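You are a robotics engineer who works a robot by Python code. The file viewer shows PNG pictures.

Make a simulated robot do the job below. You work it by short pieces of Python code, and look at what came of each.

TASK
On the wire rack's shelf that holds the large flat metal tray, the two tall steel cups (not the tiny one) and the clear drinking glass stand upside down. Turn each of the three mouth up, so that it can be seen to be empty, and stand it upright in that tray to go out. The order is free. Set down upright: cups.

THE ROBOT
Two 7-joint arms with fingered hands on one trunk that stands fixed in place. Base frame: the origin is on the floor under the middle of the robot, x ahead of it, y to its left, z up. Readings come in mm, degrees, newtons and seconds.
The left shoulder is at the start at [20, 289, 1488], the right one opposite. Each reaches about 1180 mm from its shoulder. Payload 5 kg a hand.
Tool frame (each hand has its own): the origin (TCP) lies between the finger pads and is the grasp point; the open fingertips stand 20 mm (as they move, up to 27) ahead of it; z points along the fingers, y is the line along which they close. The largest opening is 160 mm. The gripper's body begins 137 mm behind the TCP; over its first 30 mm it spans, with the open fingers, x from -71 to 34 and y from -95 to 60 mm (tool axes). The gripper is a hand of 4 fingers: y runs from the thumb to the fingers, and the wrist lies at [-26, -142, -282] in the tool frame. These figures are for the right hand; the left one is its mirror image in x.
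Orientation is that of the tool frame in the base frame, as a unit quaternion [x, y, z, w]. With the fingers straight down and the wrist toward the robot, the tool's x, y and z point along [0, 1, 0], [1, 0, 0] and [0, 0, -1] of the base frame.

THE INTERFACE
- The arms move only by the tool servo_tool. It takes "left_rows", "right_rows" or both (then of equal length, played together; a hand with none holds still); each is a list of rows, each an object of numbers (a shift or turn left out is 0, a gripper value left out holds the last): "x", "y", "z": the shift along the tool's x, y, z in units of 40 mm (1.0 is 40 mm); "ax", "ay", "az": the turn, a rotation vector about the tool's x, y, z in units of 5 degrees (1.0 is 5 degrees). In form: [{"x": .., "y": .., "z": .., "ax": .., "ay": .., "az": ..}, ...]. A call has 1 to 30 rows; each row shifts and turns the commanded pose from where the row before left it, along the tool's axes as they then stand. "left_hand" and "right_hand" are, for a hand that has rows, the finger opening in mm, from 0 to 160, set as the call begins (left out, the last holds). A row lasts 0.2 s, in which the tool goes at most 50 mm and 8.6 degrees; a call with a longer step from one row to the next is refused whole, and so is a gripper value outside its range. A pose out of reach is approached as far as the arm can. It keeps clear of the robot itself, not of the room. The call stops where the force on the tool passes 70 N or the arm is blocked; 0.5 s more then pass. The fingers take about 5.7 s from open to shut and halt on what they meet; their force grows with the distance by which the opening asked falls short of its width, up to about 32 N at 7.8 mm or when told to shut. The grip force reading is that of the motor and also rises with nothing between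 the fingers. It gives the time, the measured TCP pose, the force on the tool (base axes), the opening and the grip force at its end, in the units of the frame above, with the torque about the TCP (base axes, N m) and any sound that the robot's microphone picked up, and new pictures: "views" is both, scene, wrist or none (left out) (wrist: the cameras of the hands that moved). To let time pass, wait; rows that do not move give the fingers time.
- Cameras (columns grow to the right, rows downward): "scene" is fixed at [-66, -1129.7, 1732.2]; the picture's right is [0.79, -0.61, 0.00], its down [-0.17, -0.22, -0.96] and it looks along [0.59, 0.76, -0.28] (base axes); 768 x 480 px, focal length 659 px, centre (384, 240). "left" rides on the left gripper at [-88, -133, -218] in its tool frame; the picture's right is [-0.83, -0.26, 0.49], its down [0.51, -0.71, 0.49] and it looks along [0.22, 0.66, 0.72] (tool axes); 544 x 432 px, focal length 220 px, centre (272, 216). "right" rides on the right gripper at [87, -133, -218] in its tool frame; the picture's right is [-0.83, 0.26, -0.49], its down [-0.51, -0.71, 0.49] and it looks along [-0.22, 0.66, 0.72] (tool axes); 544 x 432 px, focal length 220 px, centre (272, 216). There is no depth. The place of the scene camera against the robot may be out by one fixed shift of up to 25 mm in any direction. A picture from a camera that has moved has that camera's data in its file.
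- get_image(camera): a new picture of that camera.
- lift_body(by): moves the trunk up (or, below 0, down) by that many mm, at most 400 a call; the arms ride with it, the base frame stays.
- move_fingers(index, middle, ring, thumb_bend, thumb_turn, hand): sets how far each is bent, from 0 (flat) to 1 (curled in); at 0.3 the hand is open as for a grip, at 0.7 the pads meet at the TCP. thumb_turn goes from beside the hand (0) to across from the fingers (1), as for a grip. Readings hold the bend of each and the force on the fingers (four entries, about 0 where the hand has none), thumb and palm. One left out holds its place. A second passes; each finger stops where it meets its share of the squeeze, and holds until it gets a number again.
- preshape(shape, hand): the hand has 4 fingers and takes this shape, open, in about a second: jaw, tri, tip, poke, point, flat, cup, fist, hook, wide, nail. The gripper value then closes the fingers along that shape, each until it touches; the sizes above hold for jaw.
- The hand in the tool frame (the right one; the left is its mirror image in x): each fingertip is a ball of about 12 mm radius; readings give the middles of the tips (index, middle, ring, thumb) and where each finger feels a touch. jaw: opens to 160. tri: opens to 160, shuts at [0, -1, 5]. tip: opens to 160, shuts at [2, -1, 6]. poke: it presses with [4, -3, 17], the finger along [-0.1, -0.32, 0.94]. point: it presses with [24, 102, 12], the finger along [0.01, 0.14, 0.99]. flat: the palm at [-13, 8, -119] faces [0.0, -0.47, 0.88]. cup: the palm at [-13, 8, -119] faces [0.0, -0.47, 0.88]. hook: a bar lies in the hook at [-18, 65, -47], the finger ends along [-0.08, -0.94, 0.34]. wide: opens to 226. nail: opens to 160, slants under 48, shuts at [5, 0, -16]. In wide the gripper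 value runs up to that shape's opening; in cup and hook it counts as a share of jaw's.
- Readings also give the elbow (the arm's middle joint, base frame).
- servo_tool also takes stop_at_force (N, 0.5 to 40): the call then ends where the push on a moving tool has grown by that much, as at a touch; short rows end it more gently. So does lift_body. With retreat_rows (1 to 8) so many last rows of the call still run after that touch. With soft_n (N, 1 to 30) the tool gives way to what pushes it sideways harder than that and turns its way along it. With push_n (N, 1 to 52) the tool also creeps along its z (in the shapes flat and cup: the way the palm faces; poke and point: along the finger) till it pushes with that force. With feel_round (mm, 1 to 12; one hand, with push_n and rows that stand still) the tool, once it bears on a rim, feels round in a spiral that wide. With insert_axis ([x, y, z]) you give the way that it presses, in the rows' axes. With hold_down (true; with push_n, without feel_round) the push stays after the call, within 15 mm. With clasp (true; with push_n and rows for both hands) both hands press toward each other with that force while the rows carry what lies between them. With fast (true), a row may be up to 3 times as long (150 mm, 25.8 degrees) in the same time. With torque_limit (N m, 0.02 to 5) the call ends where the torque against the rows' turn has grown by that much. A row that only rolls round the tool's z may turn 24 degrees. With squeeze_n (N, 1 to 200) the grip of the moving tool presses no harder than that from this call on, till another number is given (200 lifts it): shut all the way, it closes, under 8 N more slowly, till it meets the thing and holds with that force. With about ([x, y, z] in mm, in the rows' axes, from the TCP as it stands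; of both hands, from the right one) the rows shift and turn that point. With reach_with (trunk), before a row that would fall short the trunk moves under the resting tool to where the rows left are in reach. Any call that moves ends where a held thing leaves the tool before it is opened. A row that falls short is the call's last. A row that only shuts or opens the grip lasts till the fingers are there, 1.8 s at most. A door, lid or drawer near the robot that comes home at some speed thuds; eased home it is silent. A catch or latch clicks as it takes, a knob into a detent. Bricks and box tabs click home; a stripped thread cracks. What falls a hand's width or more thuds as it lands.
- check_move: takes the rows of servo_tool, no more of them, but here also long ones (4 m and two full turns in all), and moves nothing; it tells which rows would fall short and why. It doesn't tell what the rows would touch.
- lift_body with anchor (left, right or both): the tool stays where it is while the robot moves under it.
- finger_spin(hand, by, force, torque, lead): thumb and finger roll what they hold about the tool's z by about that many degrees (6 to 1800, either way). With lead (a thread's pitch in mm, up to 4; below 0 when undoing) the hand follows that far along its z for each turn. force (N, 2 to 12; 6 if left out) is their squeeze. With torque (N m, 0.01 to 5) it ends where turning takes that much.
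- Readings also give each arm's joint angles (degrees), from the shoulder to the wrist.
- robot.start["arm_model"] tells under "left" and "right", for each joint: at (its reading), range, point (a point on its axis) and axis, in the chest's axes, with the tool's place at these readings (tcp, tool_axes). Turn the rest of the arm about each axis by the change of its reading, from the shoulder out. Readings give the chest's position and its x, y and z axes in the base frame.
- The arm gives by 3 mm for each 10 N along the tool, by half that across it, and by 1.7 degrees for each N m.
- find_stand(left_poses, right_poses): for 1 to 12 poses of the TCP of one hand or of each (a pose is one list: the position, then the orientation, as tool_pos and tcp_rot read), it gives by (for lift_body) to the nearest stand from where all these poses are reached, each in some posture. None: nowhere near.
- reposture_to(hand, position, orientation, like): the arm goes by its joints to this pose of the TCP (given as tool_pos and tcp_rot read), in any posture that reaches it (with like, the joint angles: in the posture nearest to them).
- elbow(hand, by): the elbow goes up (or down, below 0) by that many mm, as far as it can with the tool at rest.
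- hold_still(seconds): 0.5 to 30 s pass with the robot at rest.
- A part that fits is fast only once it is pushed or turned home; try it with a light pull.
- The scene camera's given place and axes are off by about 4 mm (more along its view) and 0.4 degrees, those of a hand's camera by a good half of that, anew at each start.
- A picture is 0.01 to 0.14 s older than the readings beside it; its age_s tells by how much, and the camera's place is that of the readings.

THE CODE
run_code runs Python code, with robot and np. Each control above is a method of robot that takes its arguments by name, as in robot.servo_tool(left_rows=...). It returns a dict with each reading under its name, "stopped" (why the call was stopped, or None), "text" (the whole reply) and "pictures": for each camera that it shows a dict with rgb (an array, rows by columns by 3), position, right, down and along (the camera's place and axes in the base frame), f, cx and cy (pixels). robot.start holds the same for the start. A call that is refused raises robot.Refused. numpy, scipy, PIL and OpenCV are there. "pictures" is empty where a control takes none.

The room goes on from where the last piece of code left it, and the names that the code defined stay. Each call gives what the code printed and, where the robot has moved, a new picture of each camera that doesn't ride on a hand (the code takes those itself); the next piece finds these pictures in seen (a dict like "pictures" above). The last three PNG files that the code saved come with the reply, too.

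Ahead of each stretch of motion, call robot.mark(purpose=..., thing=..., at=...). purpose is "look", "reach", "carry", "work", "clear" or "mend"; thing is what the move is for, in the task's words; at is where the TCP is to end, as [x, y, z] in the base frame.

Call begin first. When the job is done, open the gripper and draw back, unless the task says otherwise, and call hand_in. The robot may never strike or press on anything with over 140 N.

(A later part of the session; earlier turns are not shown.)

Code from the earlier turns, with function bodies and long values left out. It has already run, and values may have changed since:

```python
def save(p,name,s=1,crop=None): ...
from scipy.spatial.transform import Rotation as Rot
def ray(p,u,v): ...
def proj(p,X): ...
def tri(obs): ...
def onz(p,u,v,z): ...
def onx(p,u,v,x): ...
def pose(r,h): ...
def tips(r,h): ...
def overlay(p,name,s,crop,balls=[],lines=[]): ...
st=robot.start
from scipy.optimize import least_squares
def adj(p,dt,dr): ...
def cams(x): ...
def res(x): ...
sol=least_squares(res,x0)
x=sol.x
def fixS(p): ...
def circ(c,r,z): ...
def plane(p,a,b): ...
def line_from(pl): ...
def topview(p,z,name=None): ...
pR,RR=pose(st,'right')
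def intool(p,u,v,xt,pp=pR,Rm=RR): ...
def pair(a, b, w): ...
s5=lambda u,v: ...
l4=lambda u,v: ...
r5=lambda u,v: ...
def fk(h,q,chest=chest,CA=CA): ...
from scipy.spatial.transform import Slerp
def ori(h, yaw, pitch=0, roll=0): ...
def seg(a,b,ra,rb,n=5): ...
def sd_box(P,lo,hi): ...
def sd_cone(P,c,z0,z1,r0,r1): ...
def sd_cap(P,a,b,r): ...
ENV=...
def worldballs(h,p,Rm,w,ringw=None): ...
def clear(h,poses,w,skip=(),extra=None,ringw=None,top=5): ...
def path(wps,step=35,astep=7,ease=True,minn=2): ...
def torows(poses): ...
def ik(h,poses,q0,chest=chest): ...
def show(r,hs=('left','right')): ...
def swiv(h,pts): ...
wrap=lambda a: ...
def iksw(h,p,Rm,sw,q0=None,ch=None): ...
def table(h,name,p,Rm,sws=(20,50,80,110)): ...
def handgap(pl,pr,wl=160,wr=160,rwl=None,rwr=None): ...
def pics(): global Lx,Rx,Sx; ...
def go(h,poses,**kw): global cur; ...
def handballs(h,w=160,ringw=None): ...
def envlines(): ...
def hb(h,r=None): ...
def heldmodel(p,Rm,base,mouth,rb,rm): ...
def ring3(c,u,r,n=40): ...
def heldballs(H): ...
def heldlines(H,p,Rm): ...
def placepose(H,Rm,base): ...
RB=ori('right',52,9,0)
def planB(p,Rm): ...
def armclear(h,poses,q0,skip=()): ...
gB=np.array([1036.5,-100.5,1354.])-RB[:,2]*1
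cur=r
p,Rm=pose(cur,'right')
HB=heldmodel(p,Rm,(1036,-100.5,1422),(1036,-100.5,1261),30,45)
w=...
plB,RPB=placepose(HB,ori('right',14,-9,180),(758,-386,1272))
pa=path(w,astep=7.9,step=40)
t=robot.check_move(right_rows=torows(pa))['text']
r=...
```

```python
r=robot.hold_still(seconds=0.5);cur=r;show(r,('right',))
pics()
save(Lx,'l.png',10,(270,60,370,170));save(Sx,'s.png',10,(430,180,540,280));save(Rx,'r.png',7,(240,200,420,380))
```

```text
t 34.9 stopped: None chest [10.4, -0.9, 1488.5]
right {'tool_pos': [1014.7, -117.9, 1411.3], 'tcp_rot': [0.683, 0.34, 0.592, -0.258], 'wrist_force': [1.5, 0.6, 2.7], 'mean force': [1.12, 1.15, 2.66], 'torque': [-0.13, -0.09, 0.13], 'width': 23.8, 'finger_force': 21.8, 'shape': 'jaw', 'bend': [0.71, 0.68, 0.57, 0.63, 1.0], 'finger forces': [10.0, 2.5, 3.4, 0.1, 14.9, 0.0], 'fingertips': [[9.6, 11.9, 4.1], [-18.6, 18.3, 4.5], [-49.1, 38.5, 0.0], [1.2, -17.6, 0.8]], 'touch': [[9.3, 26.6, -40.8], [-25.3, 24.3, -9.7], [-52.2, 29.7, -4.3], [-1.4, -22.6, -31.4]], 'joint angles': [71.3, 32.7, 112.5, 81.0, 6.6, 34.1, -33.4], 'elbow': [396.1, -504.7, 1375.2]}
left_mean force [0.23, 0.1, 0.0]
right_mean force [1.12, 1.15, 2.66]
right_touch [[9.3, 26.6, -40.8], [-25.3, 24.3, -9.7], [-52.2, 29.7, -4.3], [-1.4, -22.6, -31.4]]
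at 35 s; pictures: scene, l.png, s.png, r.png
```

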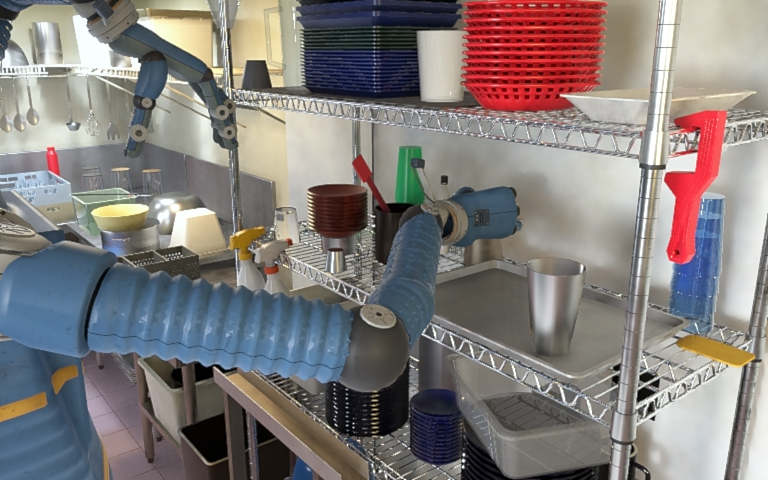

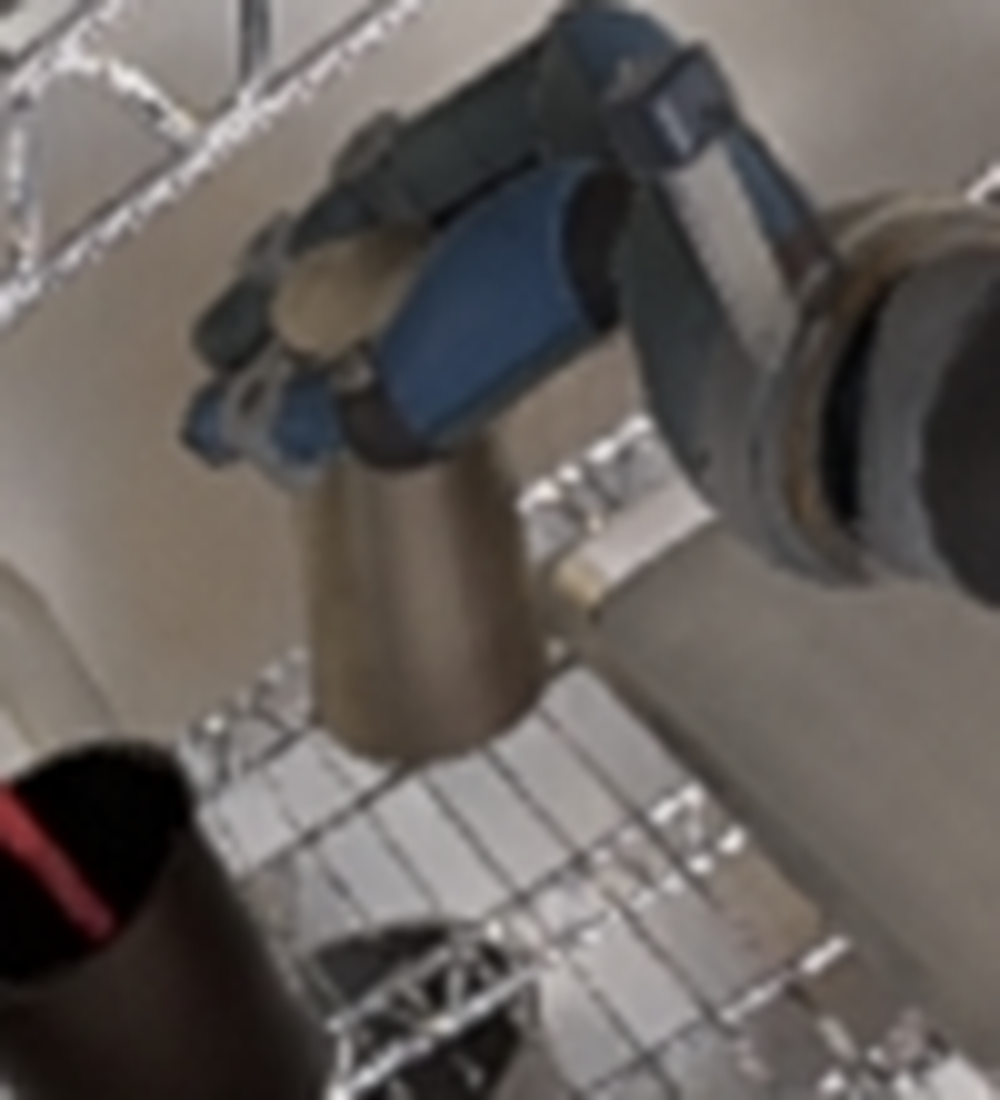

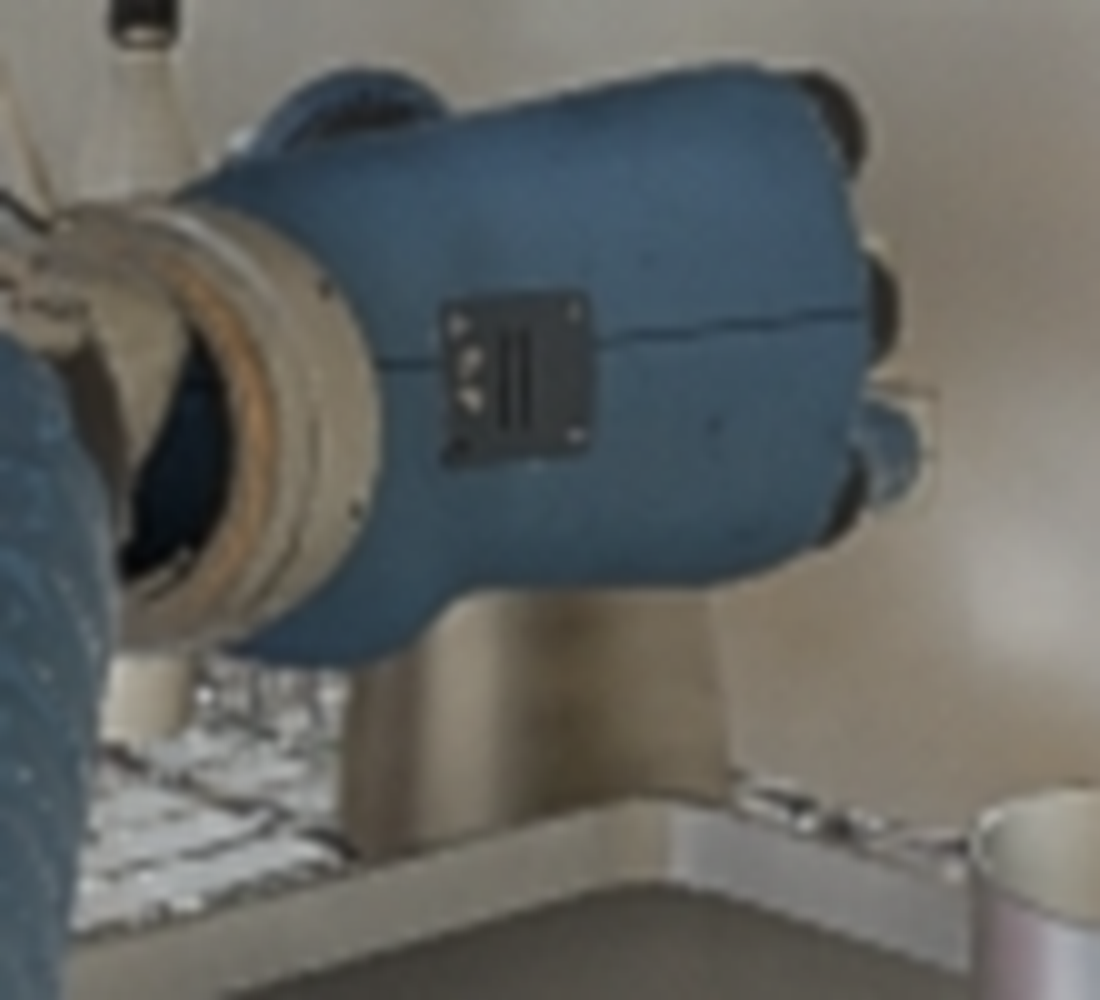

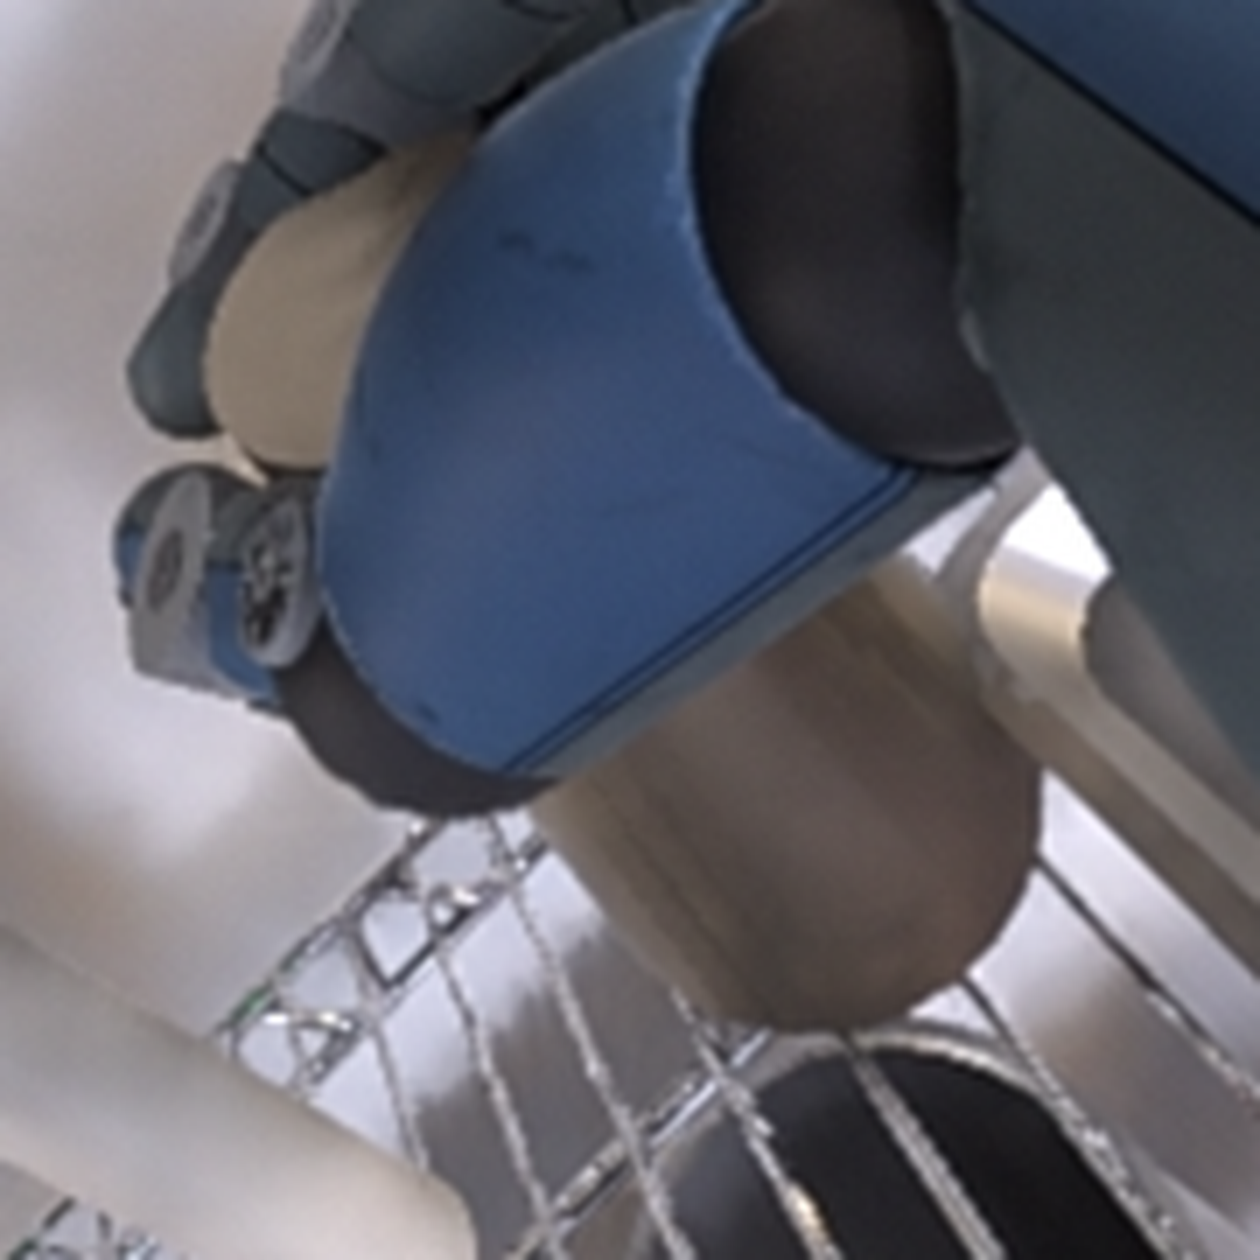

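```python
def px(s,c,l): return [(c[0]+u/s,c[1]+v/s) for u,v in l]
def polydist(uv,poly):
    a=poly[:-1];b=poly[1:];t=np.clip(((uv-a)*(b-a)).sum(1)/((b-a)**2).sum(1),0,1);return np.linalg.norm(a+t[:,None]*(b-a)-uv,axis=1).min()
def cupres(obs,b,m,rb,rm):
    r=[];u=m-b
    for cam,kind,l in obs:
        if kind in 'bm':
            poly=proj(cam,ring3(b if kind=='b' else m,u,rb if kind=='b' else rm,120))
            r+=[polydist(np.array(x),poly) for x in l]
        else:
            t=np.linspace(-.2,1.2,200);C=b+t[:,None]*u;rr=rb+(rm-rb)*t
            for x in l:
                o,d=ray(cam,*x);v=C-o;dist=np.linalg.norm(v-np.outer(v@d,d),axis=1)-rr*0.996;j=dist.argmin();r.append(dist[j]*cam['f']/np.linalg.norm(v[j]))
    return np.array(r)
def fitcup(obs,b0,m0,Hh,rb,rm):
    def f(x): return np.r_[cupres(obs,x[:3],x[3:],rb,rm),(np.linalg.norm(x[3:]-x[:3])-Hh)]
    s=least_squares(f,np.r_[b0,m0].astype(float),diff_step=1e-5,loss='soft_l1');b,m=s.x[:3],s.x[3:]
    u=(m-b)/np.linalg.norm(m-b)
    print('base',b,'mouth',m,'tilt',np.degrees(np.arccos(abs(u[2]))).round(1),'rms',np.sqrt((s.fun**2).mean()).round(2));return b,m
RADJ=(RR.T@x[12:15],RR.T@x[15:18]) if False else (RR.T@sol.x[12:15],RR.T@sol.x[15:18])
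RL0=pose(st,'left')[1];LADJ=(RL0.T@sol.x[6:9],RL0.T@sol.x[9:12])
def fixH(p,h,r=None):
    Rm=pose(r or cur,h)[1];a=RADJ if h=='right' else LADJ;return adj(p,Rm@a[0],Rm@a[1])
Rf,Lf=fixH(Rx,'right'),fixH(Lx,'left')
obs=[(Rf,'b',px(7,(240,200),[(207,370),(222,290),(275,222),(235,445),(300,467)])),
(Rf,'m',px(7,(240,200),[(750,1025),(820,1035),(900,1015),(970,965),(1020,890),(1042,800)])),
(Rf,'s',px(7,(240,200),[(535,820),(610,915),(690,1000),(905,555),(945,600)])),
(Lf,'b',px(10,(270,60),[(272,310),(295,262),(310,356),(350,238)])),
(Lf,'m',px(10,(270,60),[(345,748),(410,765),(480,745),(535,700)])),
(Lf,'s',px(10,(270,60),[(295,520),(308,660),(492,440),(530,580)])),
(Sx,'s',px(10,(430,180),[(350,690),(337,800),(712,600),(733,760)]))]
b,m=fitcup(obs,[990,-148,1425],[1020,-122,1275],161,30,45)
print('lowest',ring3(m,m-b,45)[ring3(m,m-b,45)[:,2].argmin()])
p,Rm=pose(cur,'right');HB2=heldmodel(p,Rm,b,m,30,45);print(HB2)
hl=heldlines(HB2,p,Rm)
overlay(Lf,'l.png',8,(270,60,370,170),[],hl);overlay(Sx,'s.png',8,(430,180,540,280),[],hl);overlay(Rf,'r.png',6,(240,200,420,380),[],hl)
```

```text
base [ 983.3 -158.5 1428.2] mouth [1017.1 -133.4 1272.8] tilt 15.2 rms 0.5
lowest [ 980.5 -156.8 1261.1]
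{'b': array([  8. ,   2.4, -53.4]), 'm': array([-138.7,    4.7,   12.7]), 'rb': 30, 'rm': 45}
at 35 s; pictures: l.png, s.png, r.png
```

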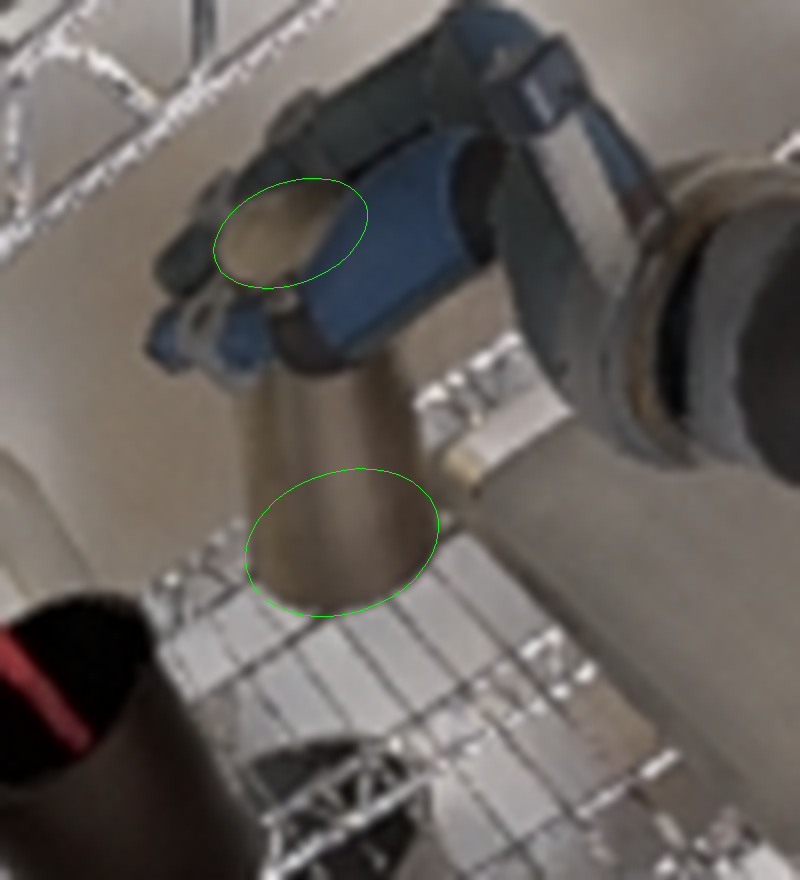

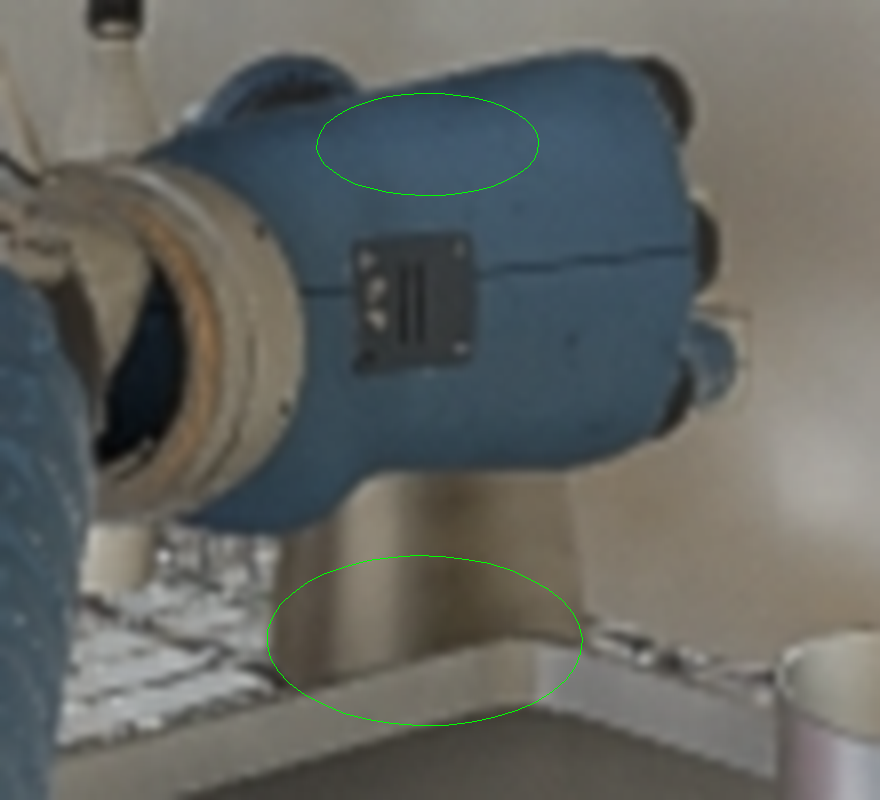

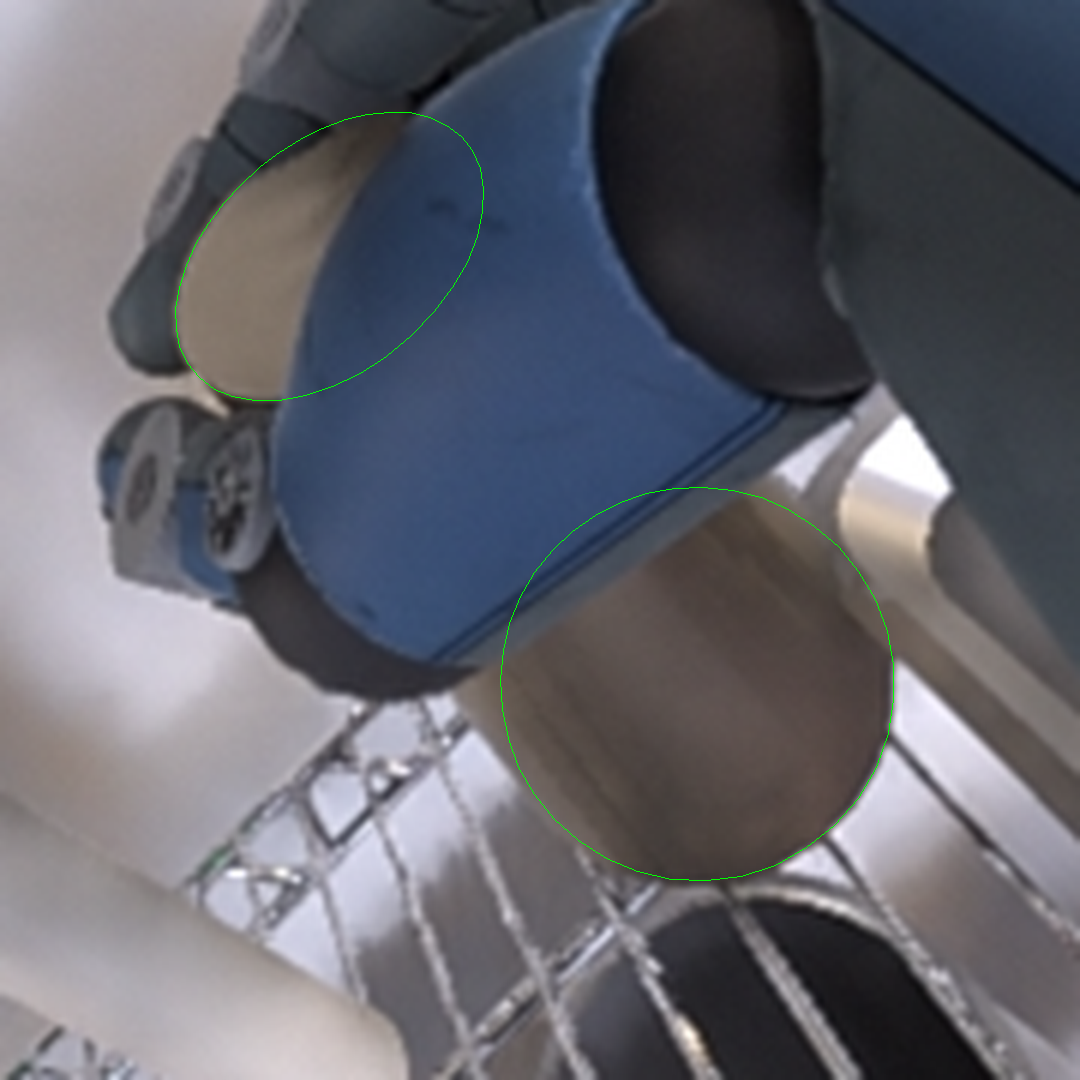

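```python
p,Rm=pose(cur,'right')
tgt=np.array([1020,-128,1411.])
robot.mark(purpose='mend',thing='back tall steel cup',at=[1018,-132,1353])
sl=Slerp([0,1],Rot.from_matrix([Rm,ori('right',52,8,0)]))
pa=[(p+(tgt-p)*t,sl(t).as_matrix()) for t in np.linspace(0,1,15)]
r=go('right',pa,right_hand=104)
pics();Rf,Lf=fixH(Rx,'right'),fixH(Lx,'left')
ENV['B']=(sd_cone,(1018.4,-132.5),1261,1422,45,30)
overlay(Lf,'l.png',8,(270,60,370,170),[],envlines());overlay(Sx,'s.png',3,(330,130,768,420),[],envlines());overlay(Rf,'r.png',6,(220,200,420,400),[],envlines())
```

```text
t 38.8 stopped: None chest [10.6, -1.3, 1488.5]
right {'tool_pos': [1020.2, -128.1, 1408.9], 'tcp_rot': [0.678, 0.333, 0.588, -0.288], 'wrist_force': [0.1, 0.1, 0.1], 'torque': [0.02, -0.03, 0.02], 'width': 103.5, 'finger_force': 0.1, 'shape': 'jaw', 'bend': [0.44, 0.44, 0.44, 0.44, 0.99], 'finger forces': [0.0, 0.0, 0.1, 0.0, 0.1, 0.1], 'fingertips': [[10.7, 63.8, 6.3], [-20.3, 64.4, 6.1], [-48.0, 65.0, 1.8], [-0.4, -65.7, 4.4]], 'joint angles': [71.8, 33.7, 111.9, 79.3, 10.2, 30.1, -32.9], 'elbow': [391.0, -510.5, 1378.2]}
right joints allow a turn about the tool's z of [100.0, -40.0]
err [ 0.2 -0.1 -2.1] [-0.2  0.1  0.3]
at 39 s; pictures: scene, l.png, s.png, r.png
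```

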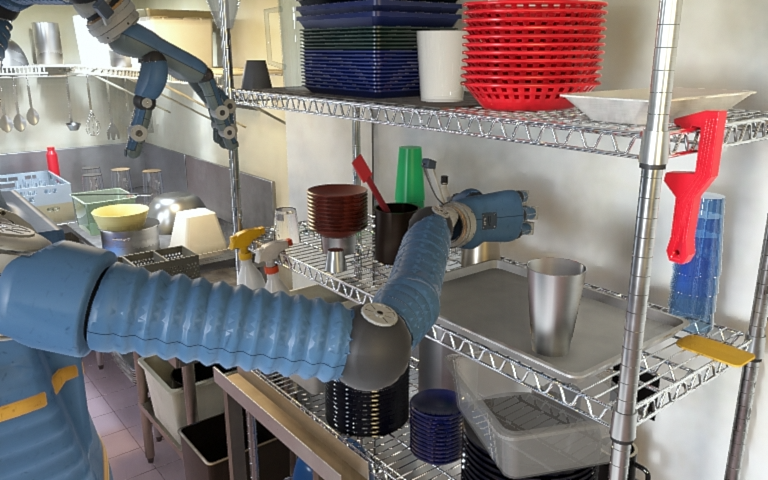

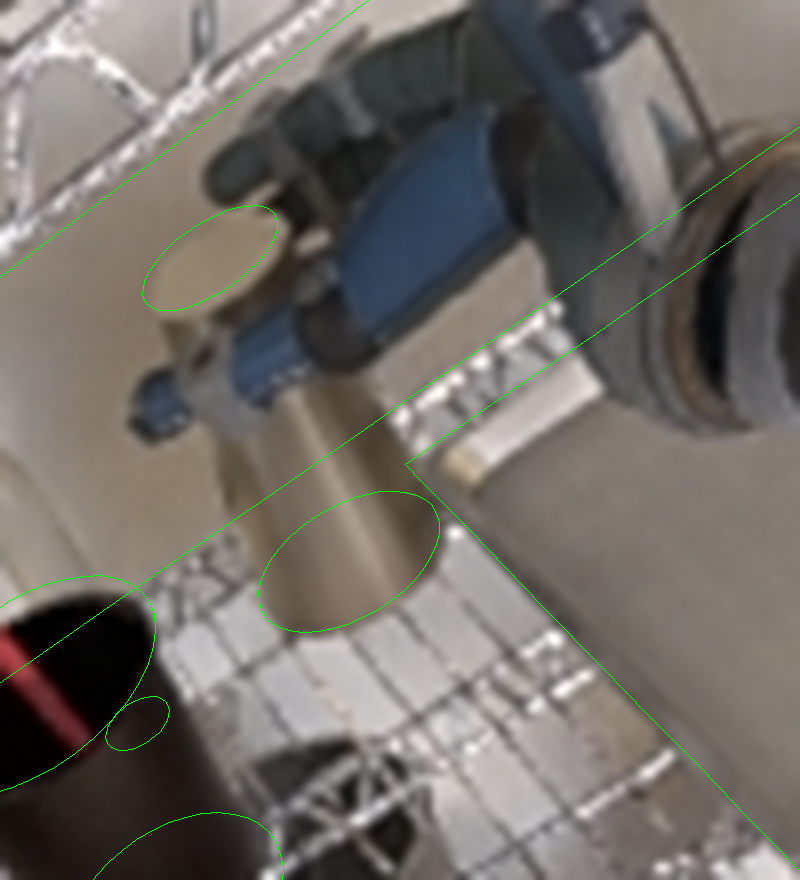

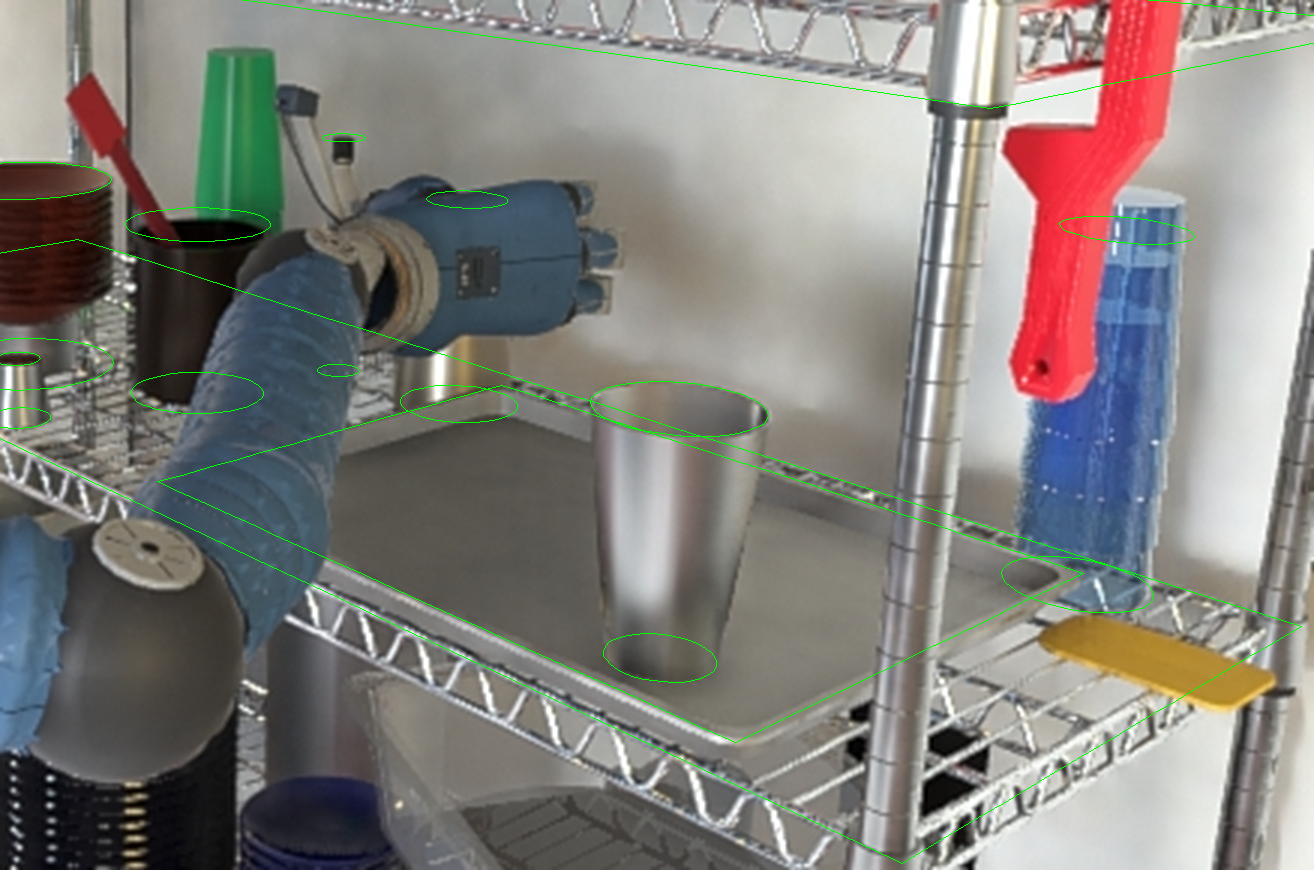

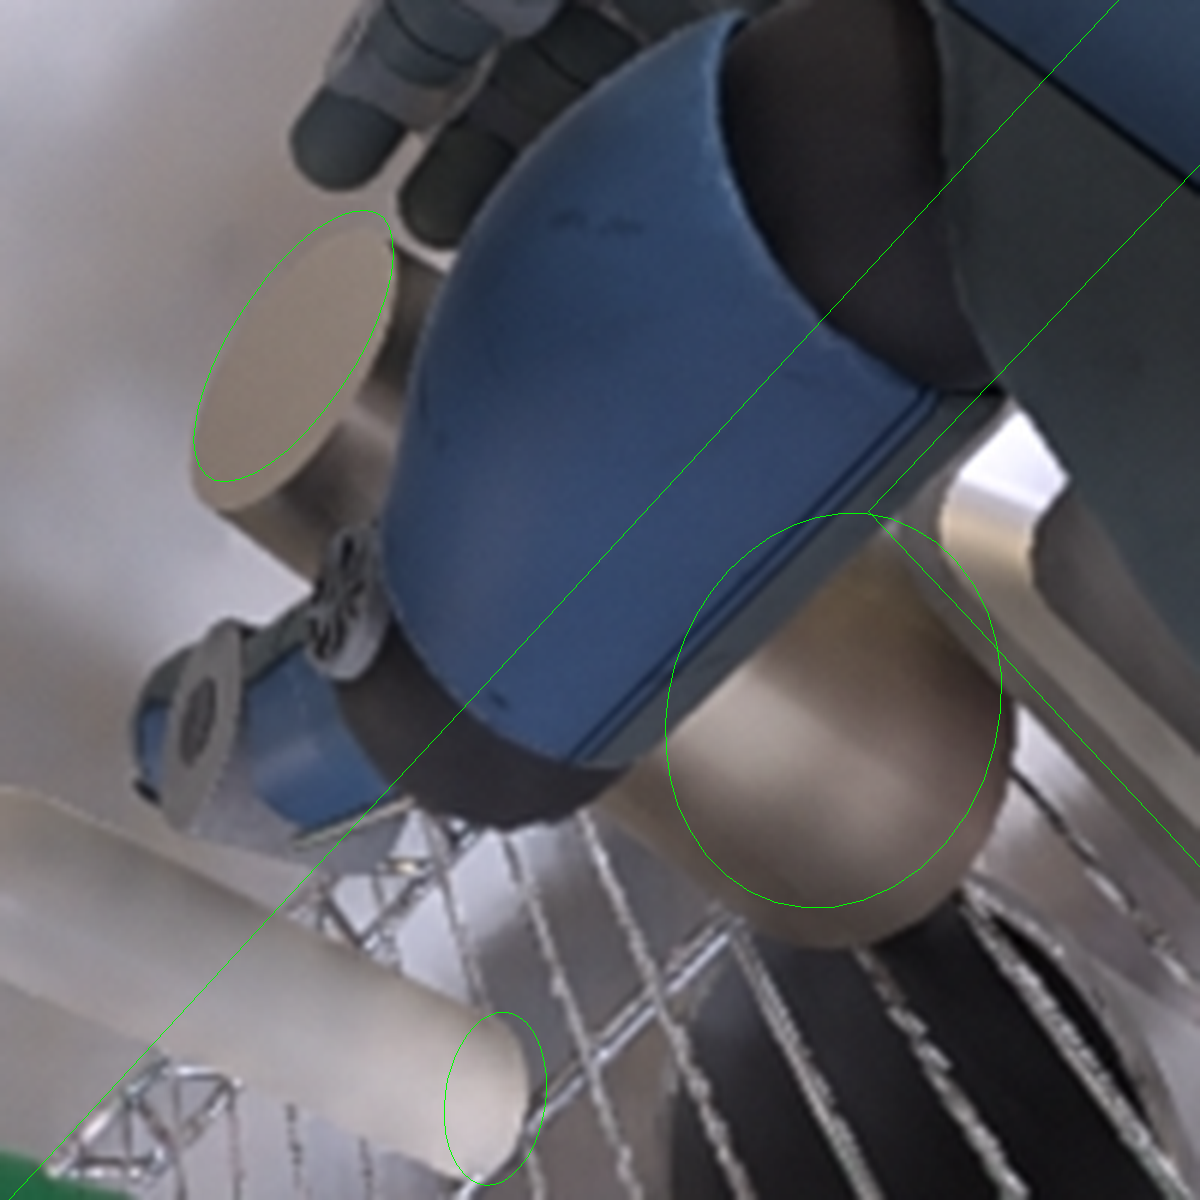

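```python
obs=[(Rf,'b',px(6,(220,200),[(192,470),(225,509),(290,478),(340,420),(385,335),(397,270),(365,226),(310,252)])),
(Rf,'m',px(6,(220,200),[(770,935),(835,950),(900,935),(962,885),(1003,810),(1017,735)])),
(Rf,'s',px(6,(220,200),[(250,545),(300,585),(610,822),(710,895),(430,262)])),
(Lf,'b',px(8,(270,60),[(180,320),(235,300),(275,265),(288,235)])),
(Lf,'m',px(8,(270,60),[(280,628),(320,640),(380,620),(430,580)])),
(Lf,'s',px(8,(270,60),[(168,350),(218,490),(370,390)])),
(Sx,'s',px(3,(330,130),[(396,380),(507,360)]))]
b,m=fitcup(obs,[1012,-130,1422],[1012,-130,1261],161,30,45)
p,Rm=pose(cur,'right');HB2=heldmodel(p,Rm,b,m,30,45);print(HB2)
def f(x): return cupres(obs,np.array([x[0],x[1],x[2]]),np.array([x[0],x[1],x[3]]),x[4],x[5])
s=least_squares(f,[1012,-130,1422,1261,30,45],diff_step=1e-5,loss='soft_l1');print(s.x,np.sqrt((s.fun**2).mean()))
hl=heldlines(HB2,p,Rm)
overlay(Lf,'l.png',8,(270,60,370,170),[],hl);overlay(Sx,'s.png',8,(430,180,540,280),[],hl);overlay(Rf,'r.png',6,(220,200,420,400),[(t,12) for t in tips(cur,'right')],hl)
```

```text
base [1008.5 -131.9 1423.6] mouth [1009.7 -130.5 1262.7] tilt 0.7 rms 0.4
{'b': array([ 13.1,  -6.9, -12.2]), 'm': array([-145.9,   -6.9,   12.5]), 'rb': 30, 'rm': 45}
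[1009.  -131.5 1423.2 1263.9   30.1   45.3] 0.43274280006738064
at 39 s; pictures: l.png, s.png, r.png
```

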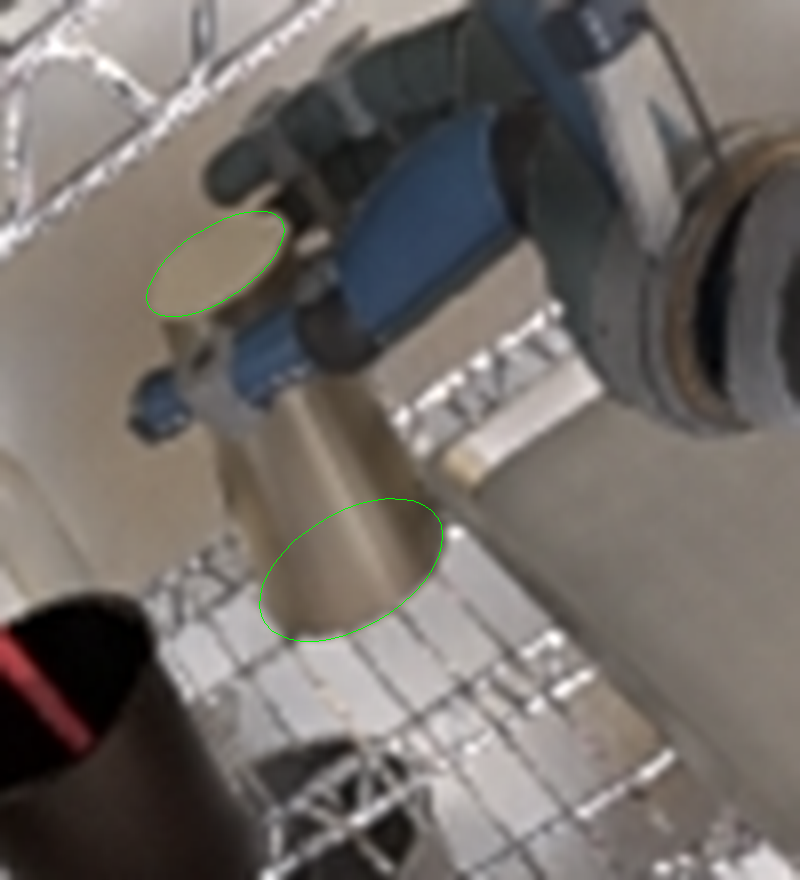

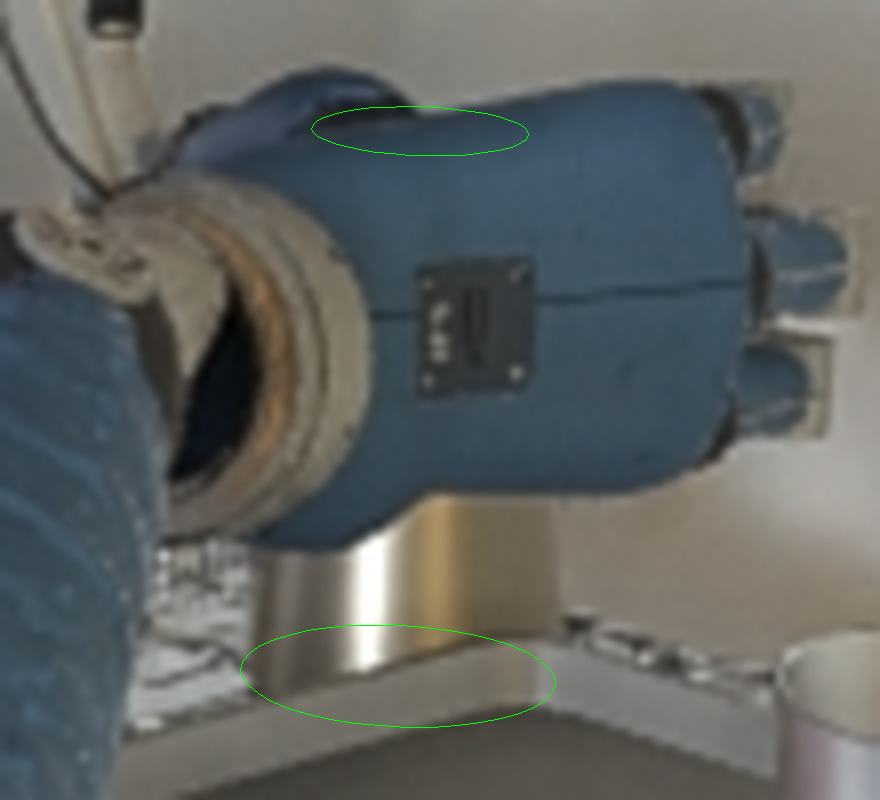

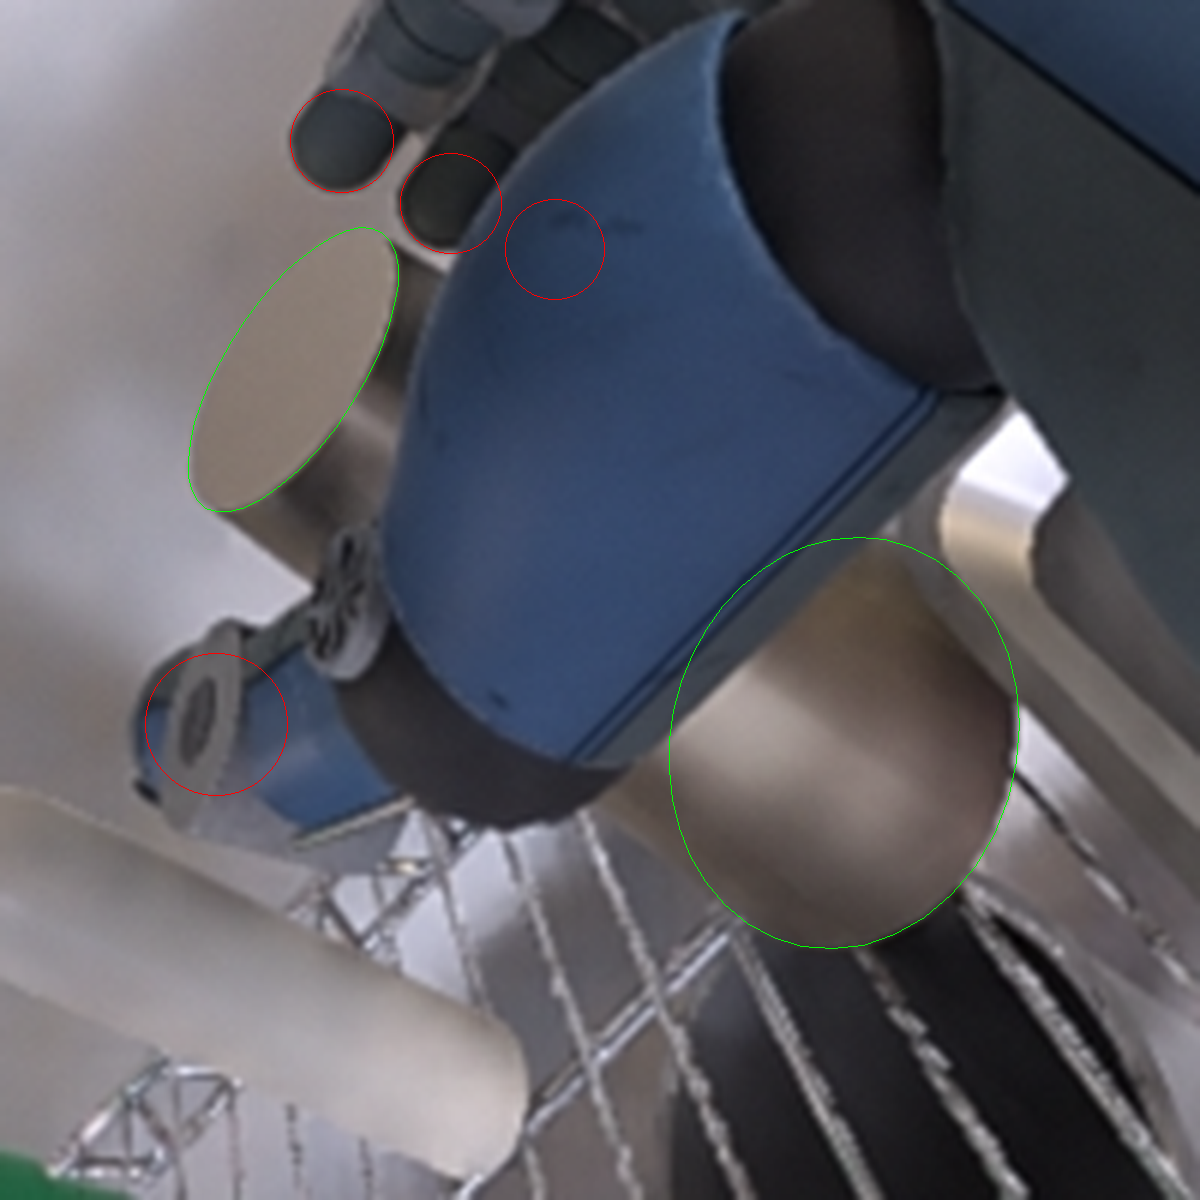

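```python
ENV['B']=(sd_cone,(1009,-131.3),1263,1423,45,30)
RB=ori('right',52,6,0);gB=np.array([1009,-131.3,1359.])-RB[:,2]*4.5+RB[:,1]*2
pa=path([pose(cur,'right'),(gB+[0,0,28],RB),(gB,RB,1.3)],step=16)
c=clear('right',pa,103);print(len(pa),c,armclear('right',pa,cur['right_joint angles']))
if c[0][0]>5:
    r=go('right',pa,right_hand=96)
    if not r['stopped'] and max(r['right_finger forces'])<1:
        r=robot.servo_tool(right_rows=[{}]*4,right_hand=0,squeeze_n=5);cur=r;show(r,('right',))
    pics();Rf,Lf=fixH(Rx,'right'),fixH(Lx,'left');overlay(Rf,'r.png',4,(100,120,420,420),[],envlines())
```

```text
6 [(9.7, 'rimB', 'ring', 5), (10.3, 'B', 'thumb', 0), (14.7, 'rimF', 'wrist', 5), (26.0, 'rimL', 'ring', 5), (27.4, 'floor', 'flange', 5)] ([(12.5, 'rimF', 5), (31.0, 'floor', 5), (40.6, 'shelf', 5), (51.2, 'rimL', 5)], array([ 68.4,  34. , 109.2,  77.6,  -2.7,  26.3, -19.2]), array([ 384.4, -512.6, 1355.9]))
t 40.2 stopped: None chest [11.1, -0.8, 1488.6]
right {'tool_pos': [1008.5, -135.2, 1360.9], 'tcp_rot': [0.668, 0.325, 0.601, -0.294], 'wrist_force': [0.1, 1.1, -0.3], 'torque': [0.0, 0.0, 0.03], 'width': 95.3, 'finger_force': 0.1, 'shape': 'jaw', 'bend': [0.46, 0.46, 0.46, 0.46, 1.0], 'finger forces': [0.1, 0.1, 0.0, 0.0, 0.0, 0.0], 'fingertips': [[10.7, 60.4, 5.4], [-18.5, 60.9, 6.6], [-48.1, 60.8, 0.7], [0.3, -60.7, 5.3]], 'joint angles': [63.7, 33.5, 117.1, 80.3, 0.6, 27.8, -28.5], 'elbow': [377.9, -510.5, 1329.2]}
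right joints allow a turn about the tool's z of [110.0, -30.0]
err [0.7 0.9 1.4] [ 0.1  0.1 -0. ]
t 42.3 stopped: None chest [11.0, -0.7, 1488.7]
right {'tool_pos': [1008.6, -135.1, 1361.1], 'tcp_rot': [0.668, 0.326, 0.601, -0.293], 'wrist_force': [-0.3, 1.2, -0.3], 'mean force': [-0.02, -0.04, -0.04], 'torque': [-0.01, 0.0, 0.0], 'width': 67.0, 'finger_force': 4.9, 'shape': 'jaw', 'bend': [0.55, 0.53, 0.53, 0.52, 1.0], 'finger forces': [2.3, 1.0, 0.8, 0.0, 4.6, 0.0], 'fingertips': [[11.0, 41.6, 5.8], [-18.6, 47.5, 6.0], [-47.6, 47.0, 0.3], [0.1, -50.1, 4.5]], 'touch': [[9.2, 32.1, 3.5], [-22.1, 35.8, 5.9], [-48.5, 36.6, 4.7], [0.2, -38.9, 7.9]], 'joint angles': [63.8, 33.5, 117.1, 80.3, 0.7, 27.9, -28.5], 'elbow': [377.5, -511.5, 1331.7]}
left_mean force [0.09, -0.11, 0.1]
right_mean force [-0.02, -0.04, -0.04]
right_touch [[9.2, 32.1, 3.5], [-22.1, 35.8, 5.9], [-48.5, 36.6, 4.7], [0.2, -38.9, 7.9]]
right joints allow a turn about the tool's z of [110.0, -30.0]
at 42 s; pictures: scene, r.png
```

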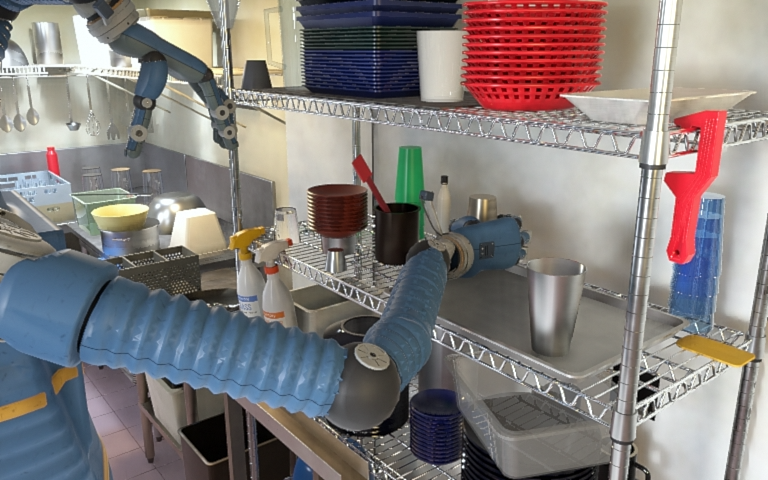

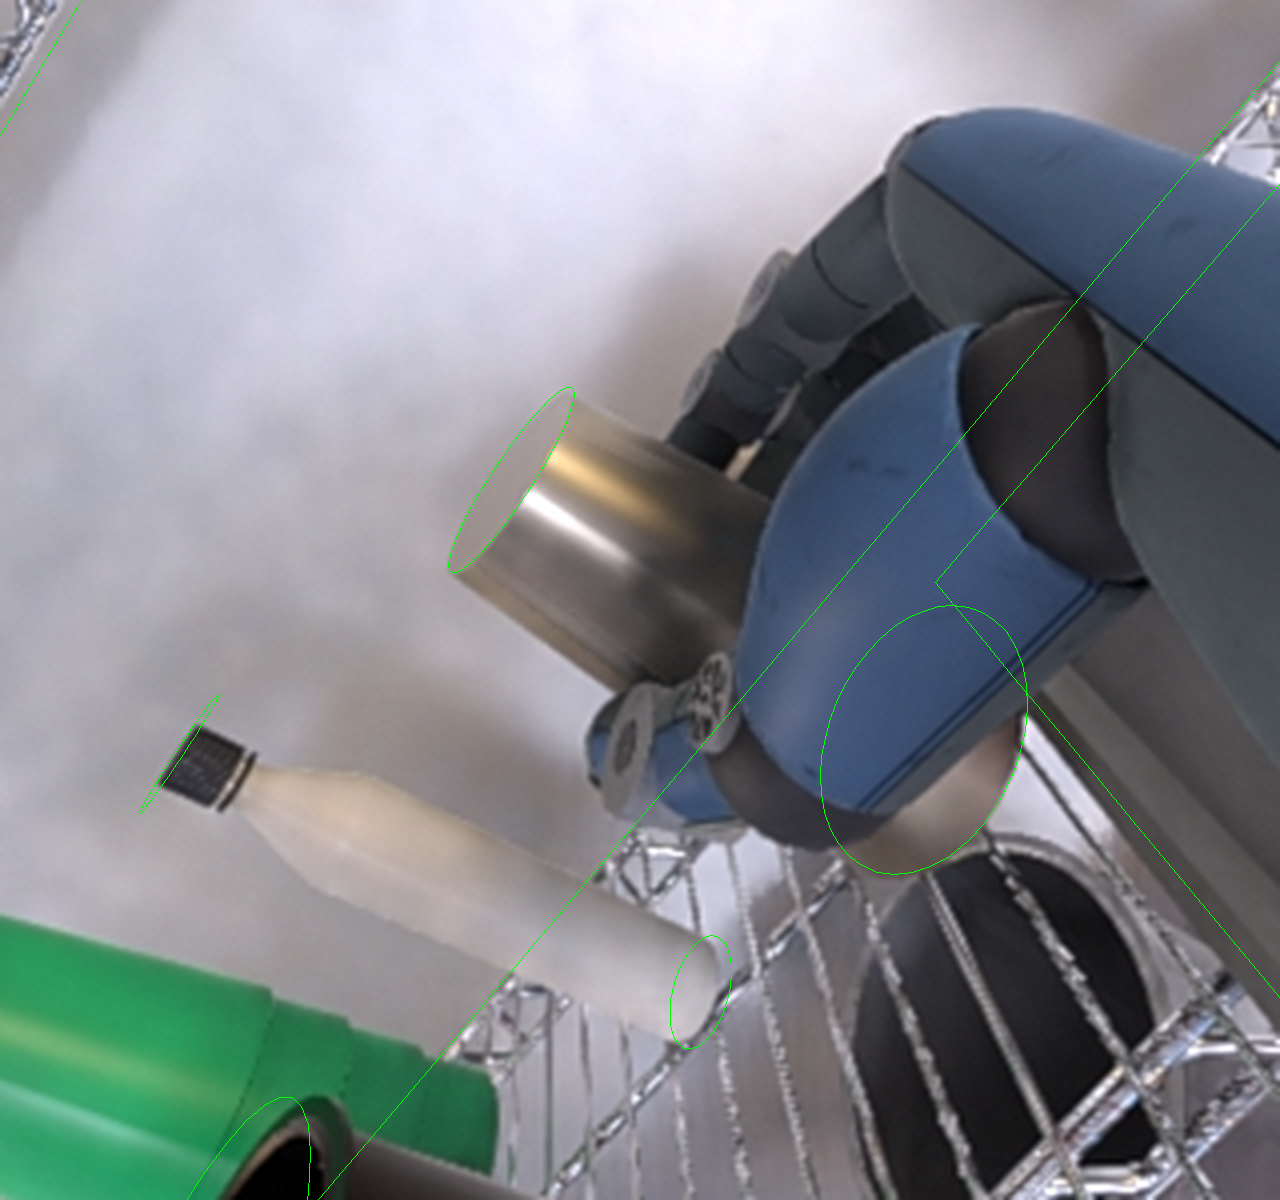

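```python
p,Rm=pose(cur,'right');HB=heldmodel(p,Rm,(1009,-131.3,1423),(1009,-131.3,1263),30,45)
pa=[(p+np.array([0,6,7.])*t,Rm) for t in [0,.33,.67,1,1,1,1]]
r=go('right',pa)
pics();Rf,Lf=fixH(Rx,'right'),fixH(Lx,'left');hl=heldlines(HB,*pose(cur,'right'));overlay(Rf,'r.png',4,(100,120,420,420),[],hl);overlay(Sx,'s.png',8,(430,170,540,280),[],hl)
```

```text
t 43.6 stopped: None chest [11.4, -0.8, 1488.7]
right {'tool_pos': [1008.6, -130.5, 1367.7], 'tcp_rot': [0.669, 0.325, 0.601, -0.294], 'wrist_force': [-0.4, 1.7, -1.3], 'mean force': [0.14, -0.04, -1.54], 'torque': [-0.02, -0.05, -0.03], 'width': 66.7, 'finger_force': 5.1, 'shape': 'jaw', 'bend': [0.55, 0.53, 0.53, 0.53, 1.0], 'finger forces': [2.4, 1.0, 0.5, 0.1, 4.0, 0.1], 'fingertips': [[11.0, 41.6, 5.8], [-18.6, 47.5, 6.0], [-47.6, 47.0, 0.3], [-0.1, -50.0, 4.9]], 'touch': [[8.8, 32.1, 3.4], [-20.5, 36.2, 4.2], [-49.5, 36.8, 5.4], [-1.5, -37.7, 7.5]], 'joint angles': [64.6, 33.3, 116.6, 80.7, 1.2, 28.8, -28.6], 'elbow': [378.8, -507.1, 1339.2]}
left_mean force [0.19, -0.04, 0.14]
right_mean force [0.14, -0.04, -1.54]
right_touch [[8.8, 32.1, 3.4], [-20.5, 36.2, 4.2], [-49.5, 36.8, 5.4], [-1.5, -37.7, 7.5]]
right joints allow a turn about the tool's z of [110.0, -30.0]
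err [ 0.  -1.4 -0.4] [ 0.1  0.1 -0. ]
at 44 s; pictures: scene, r.png, s.png
```

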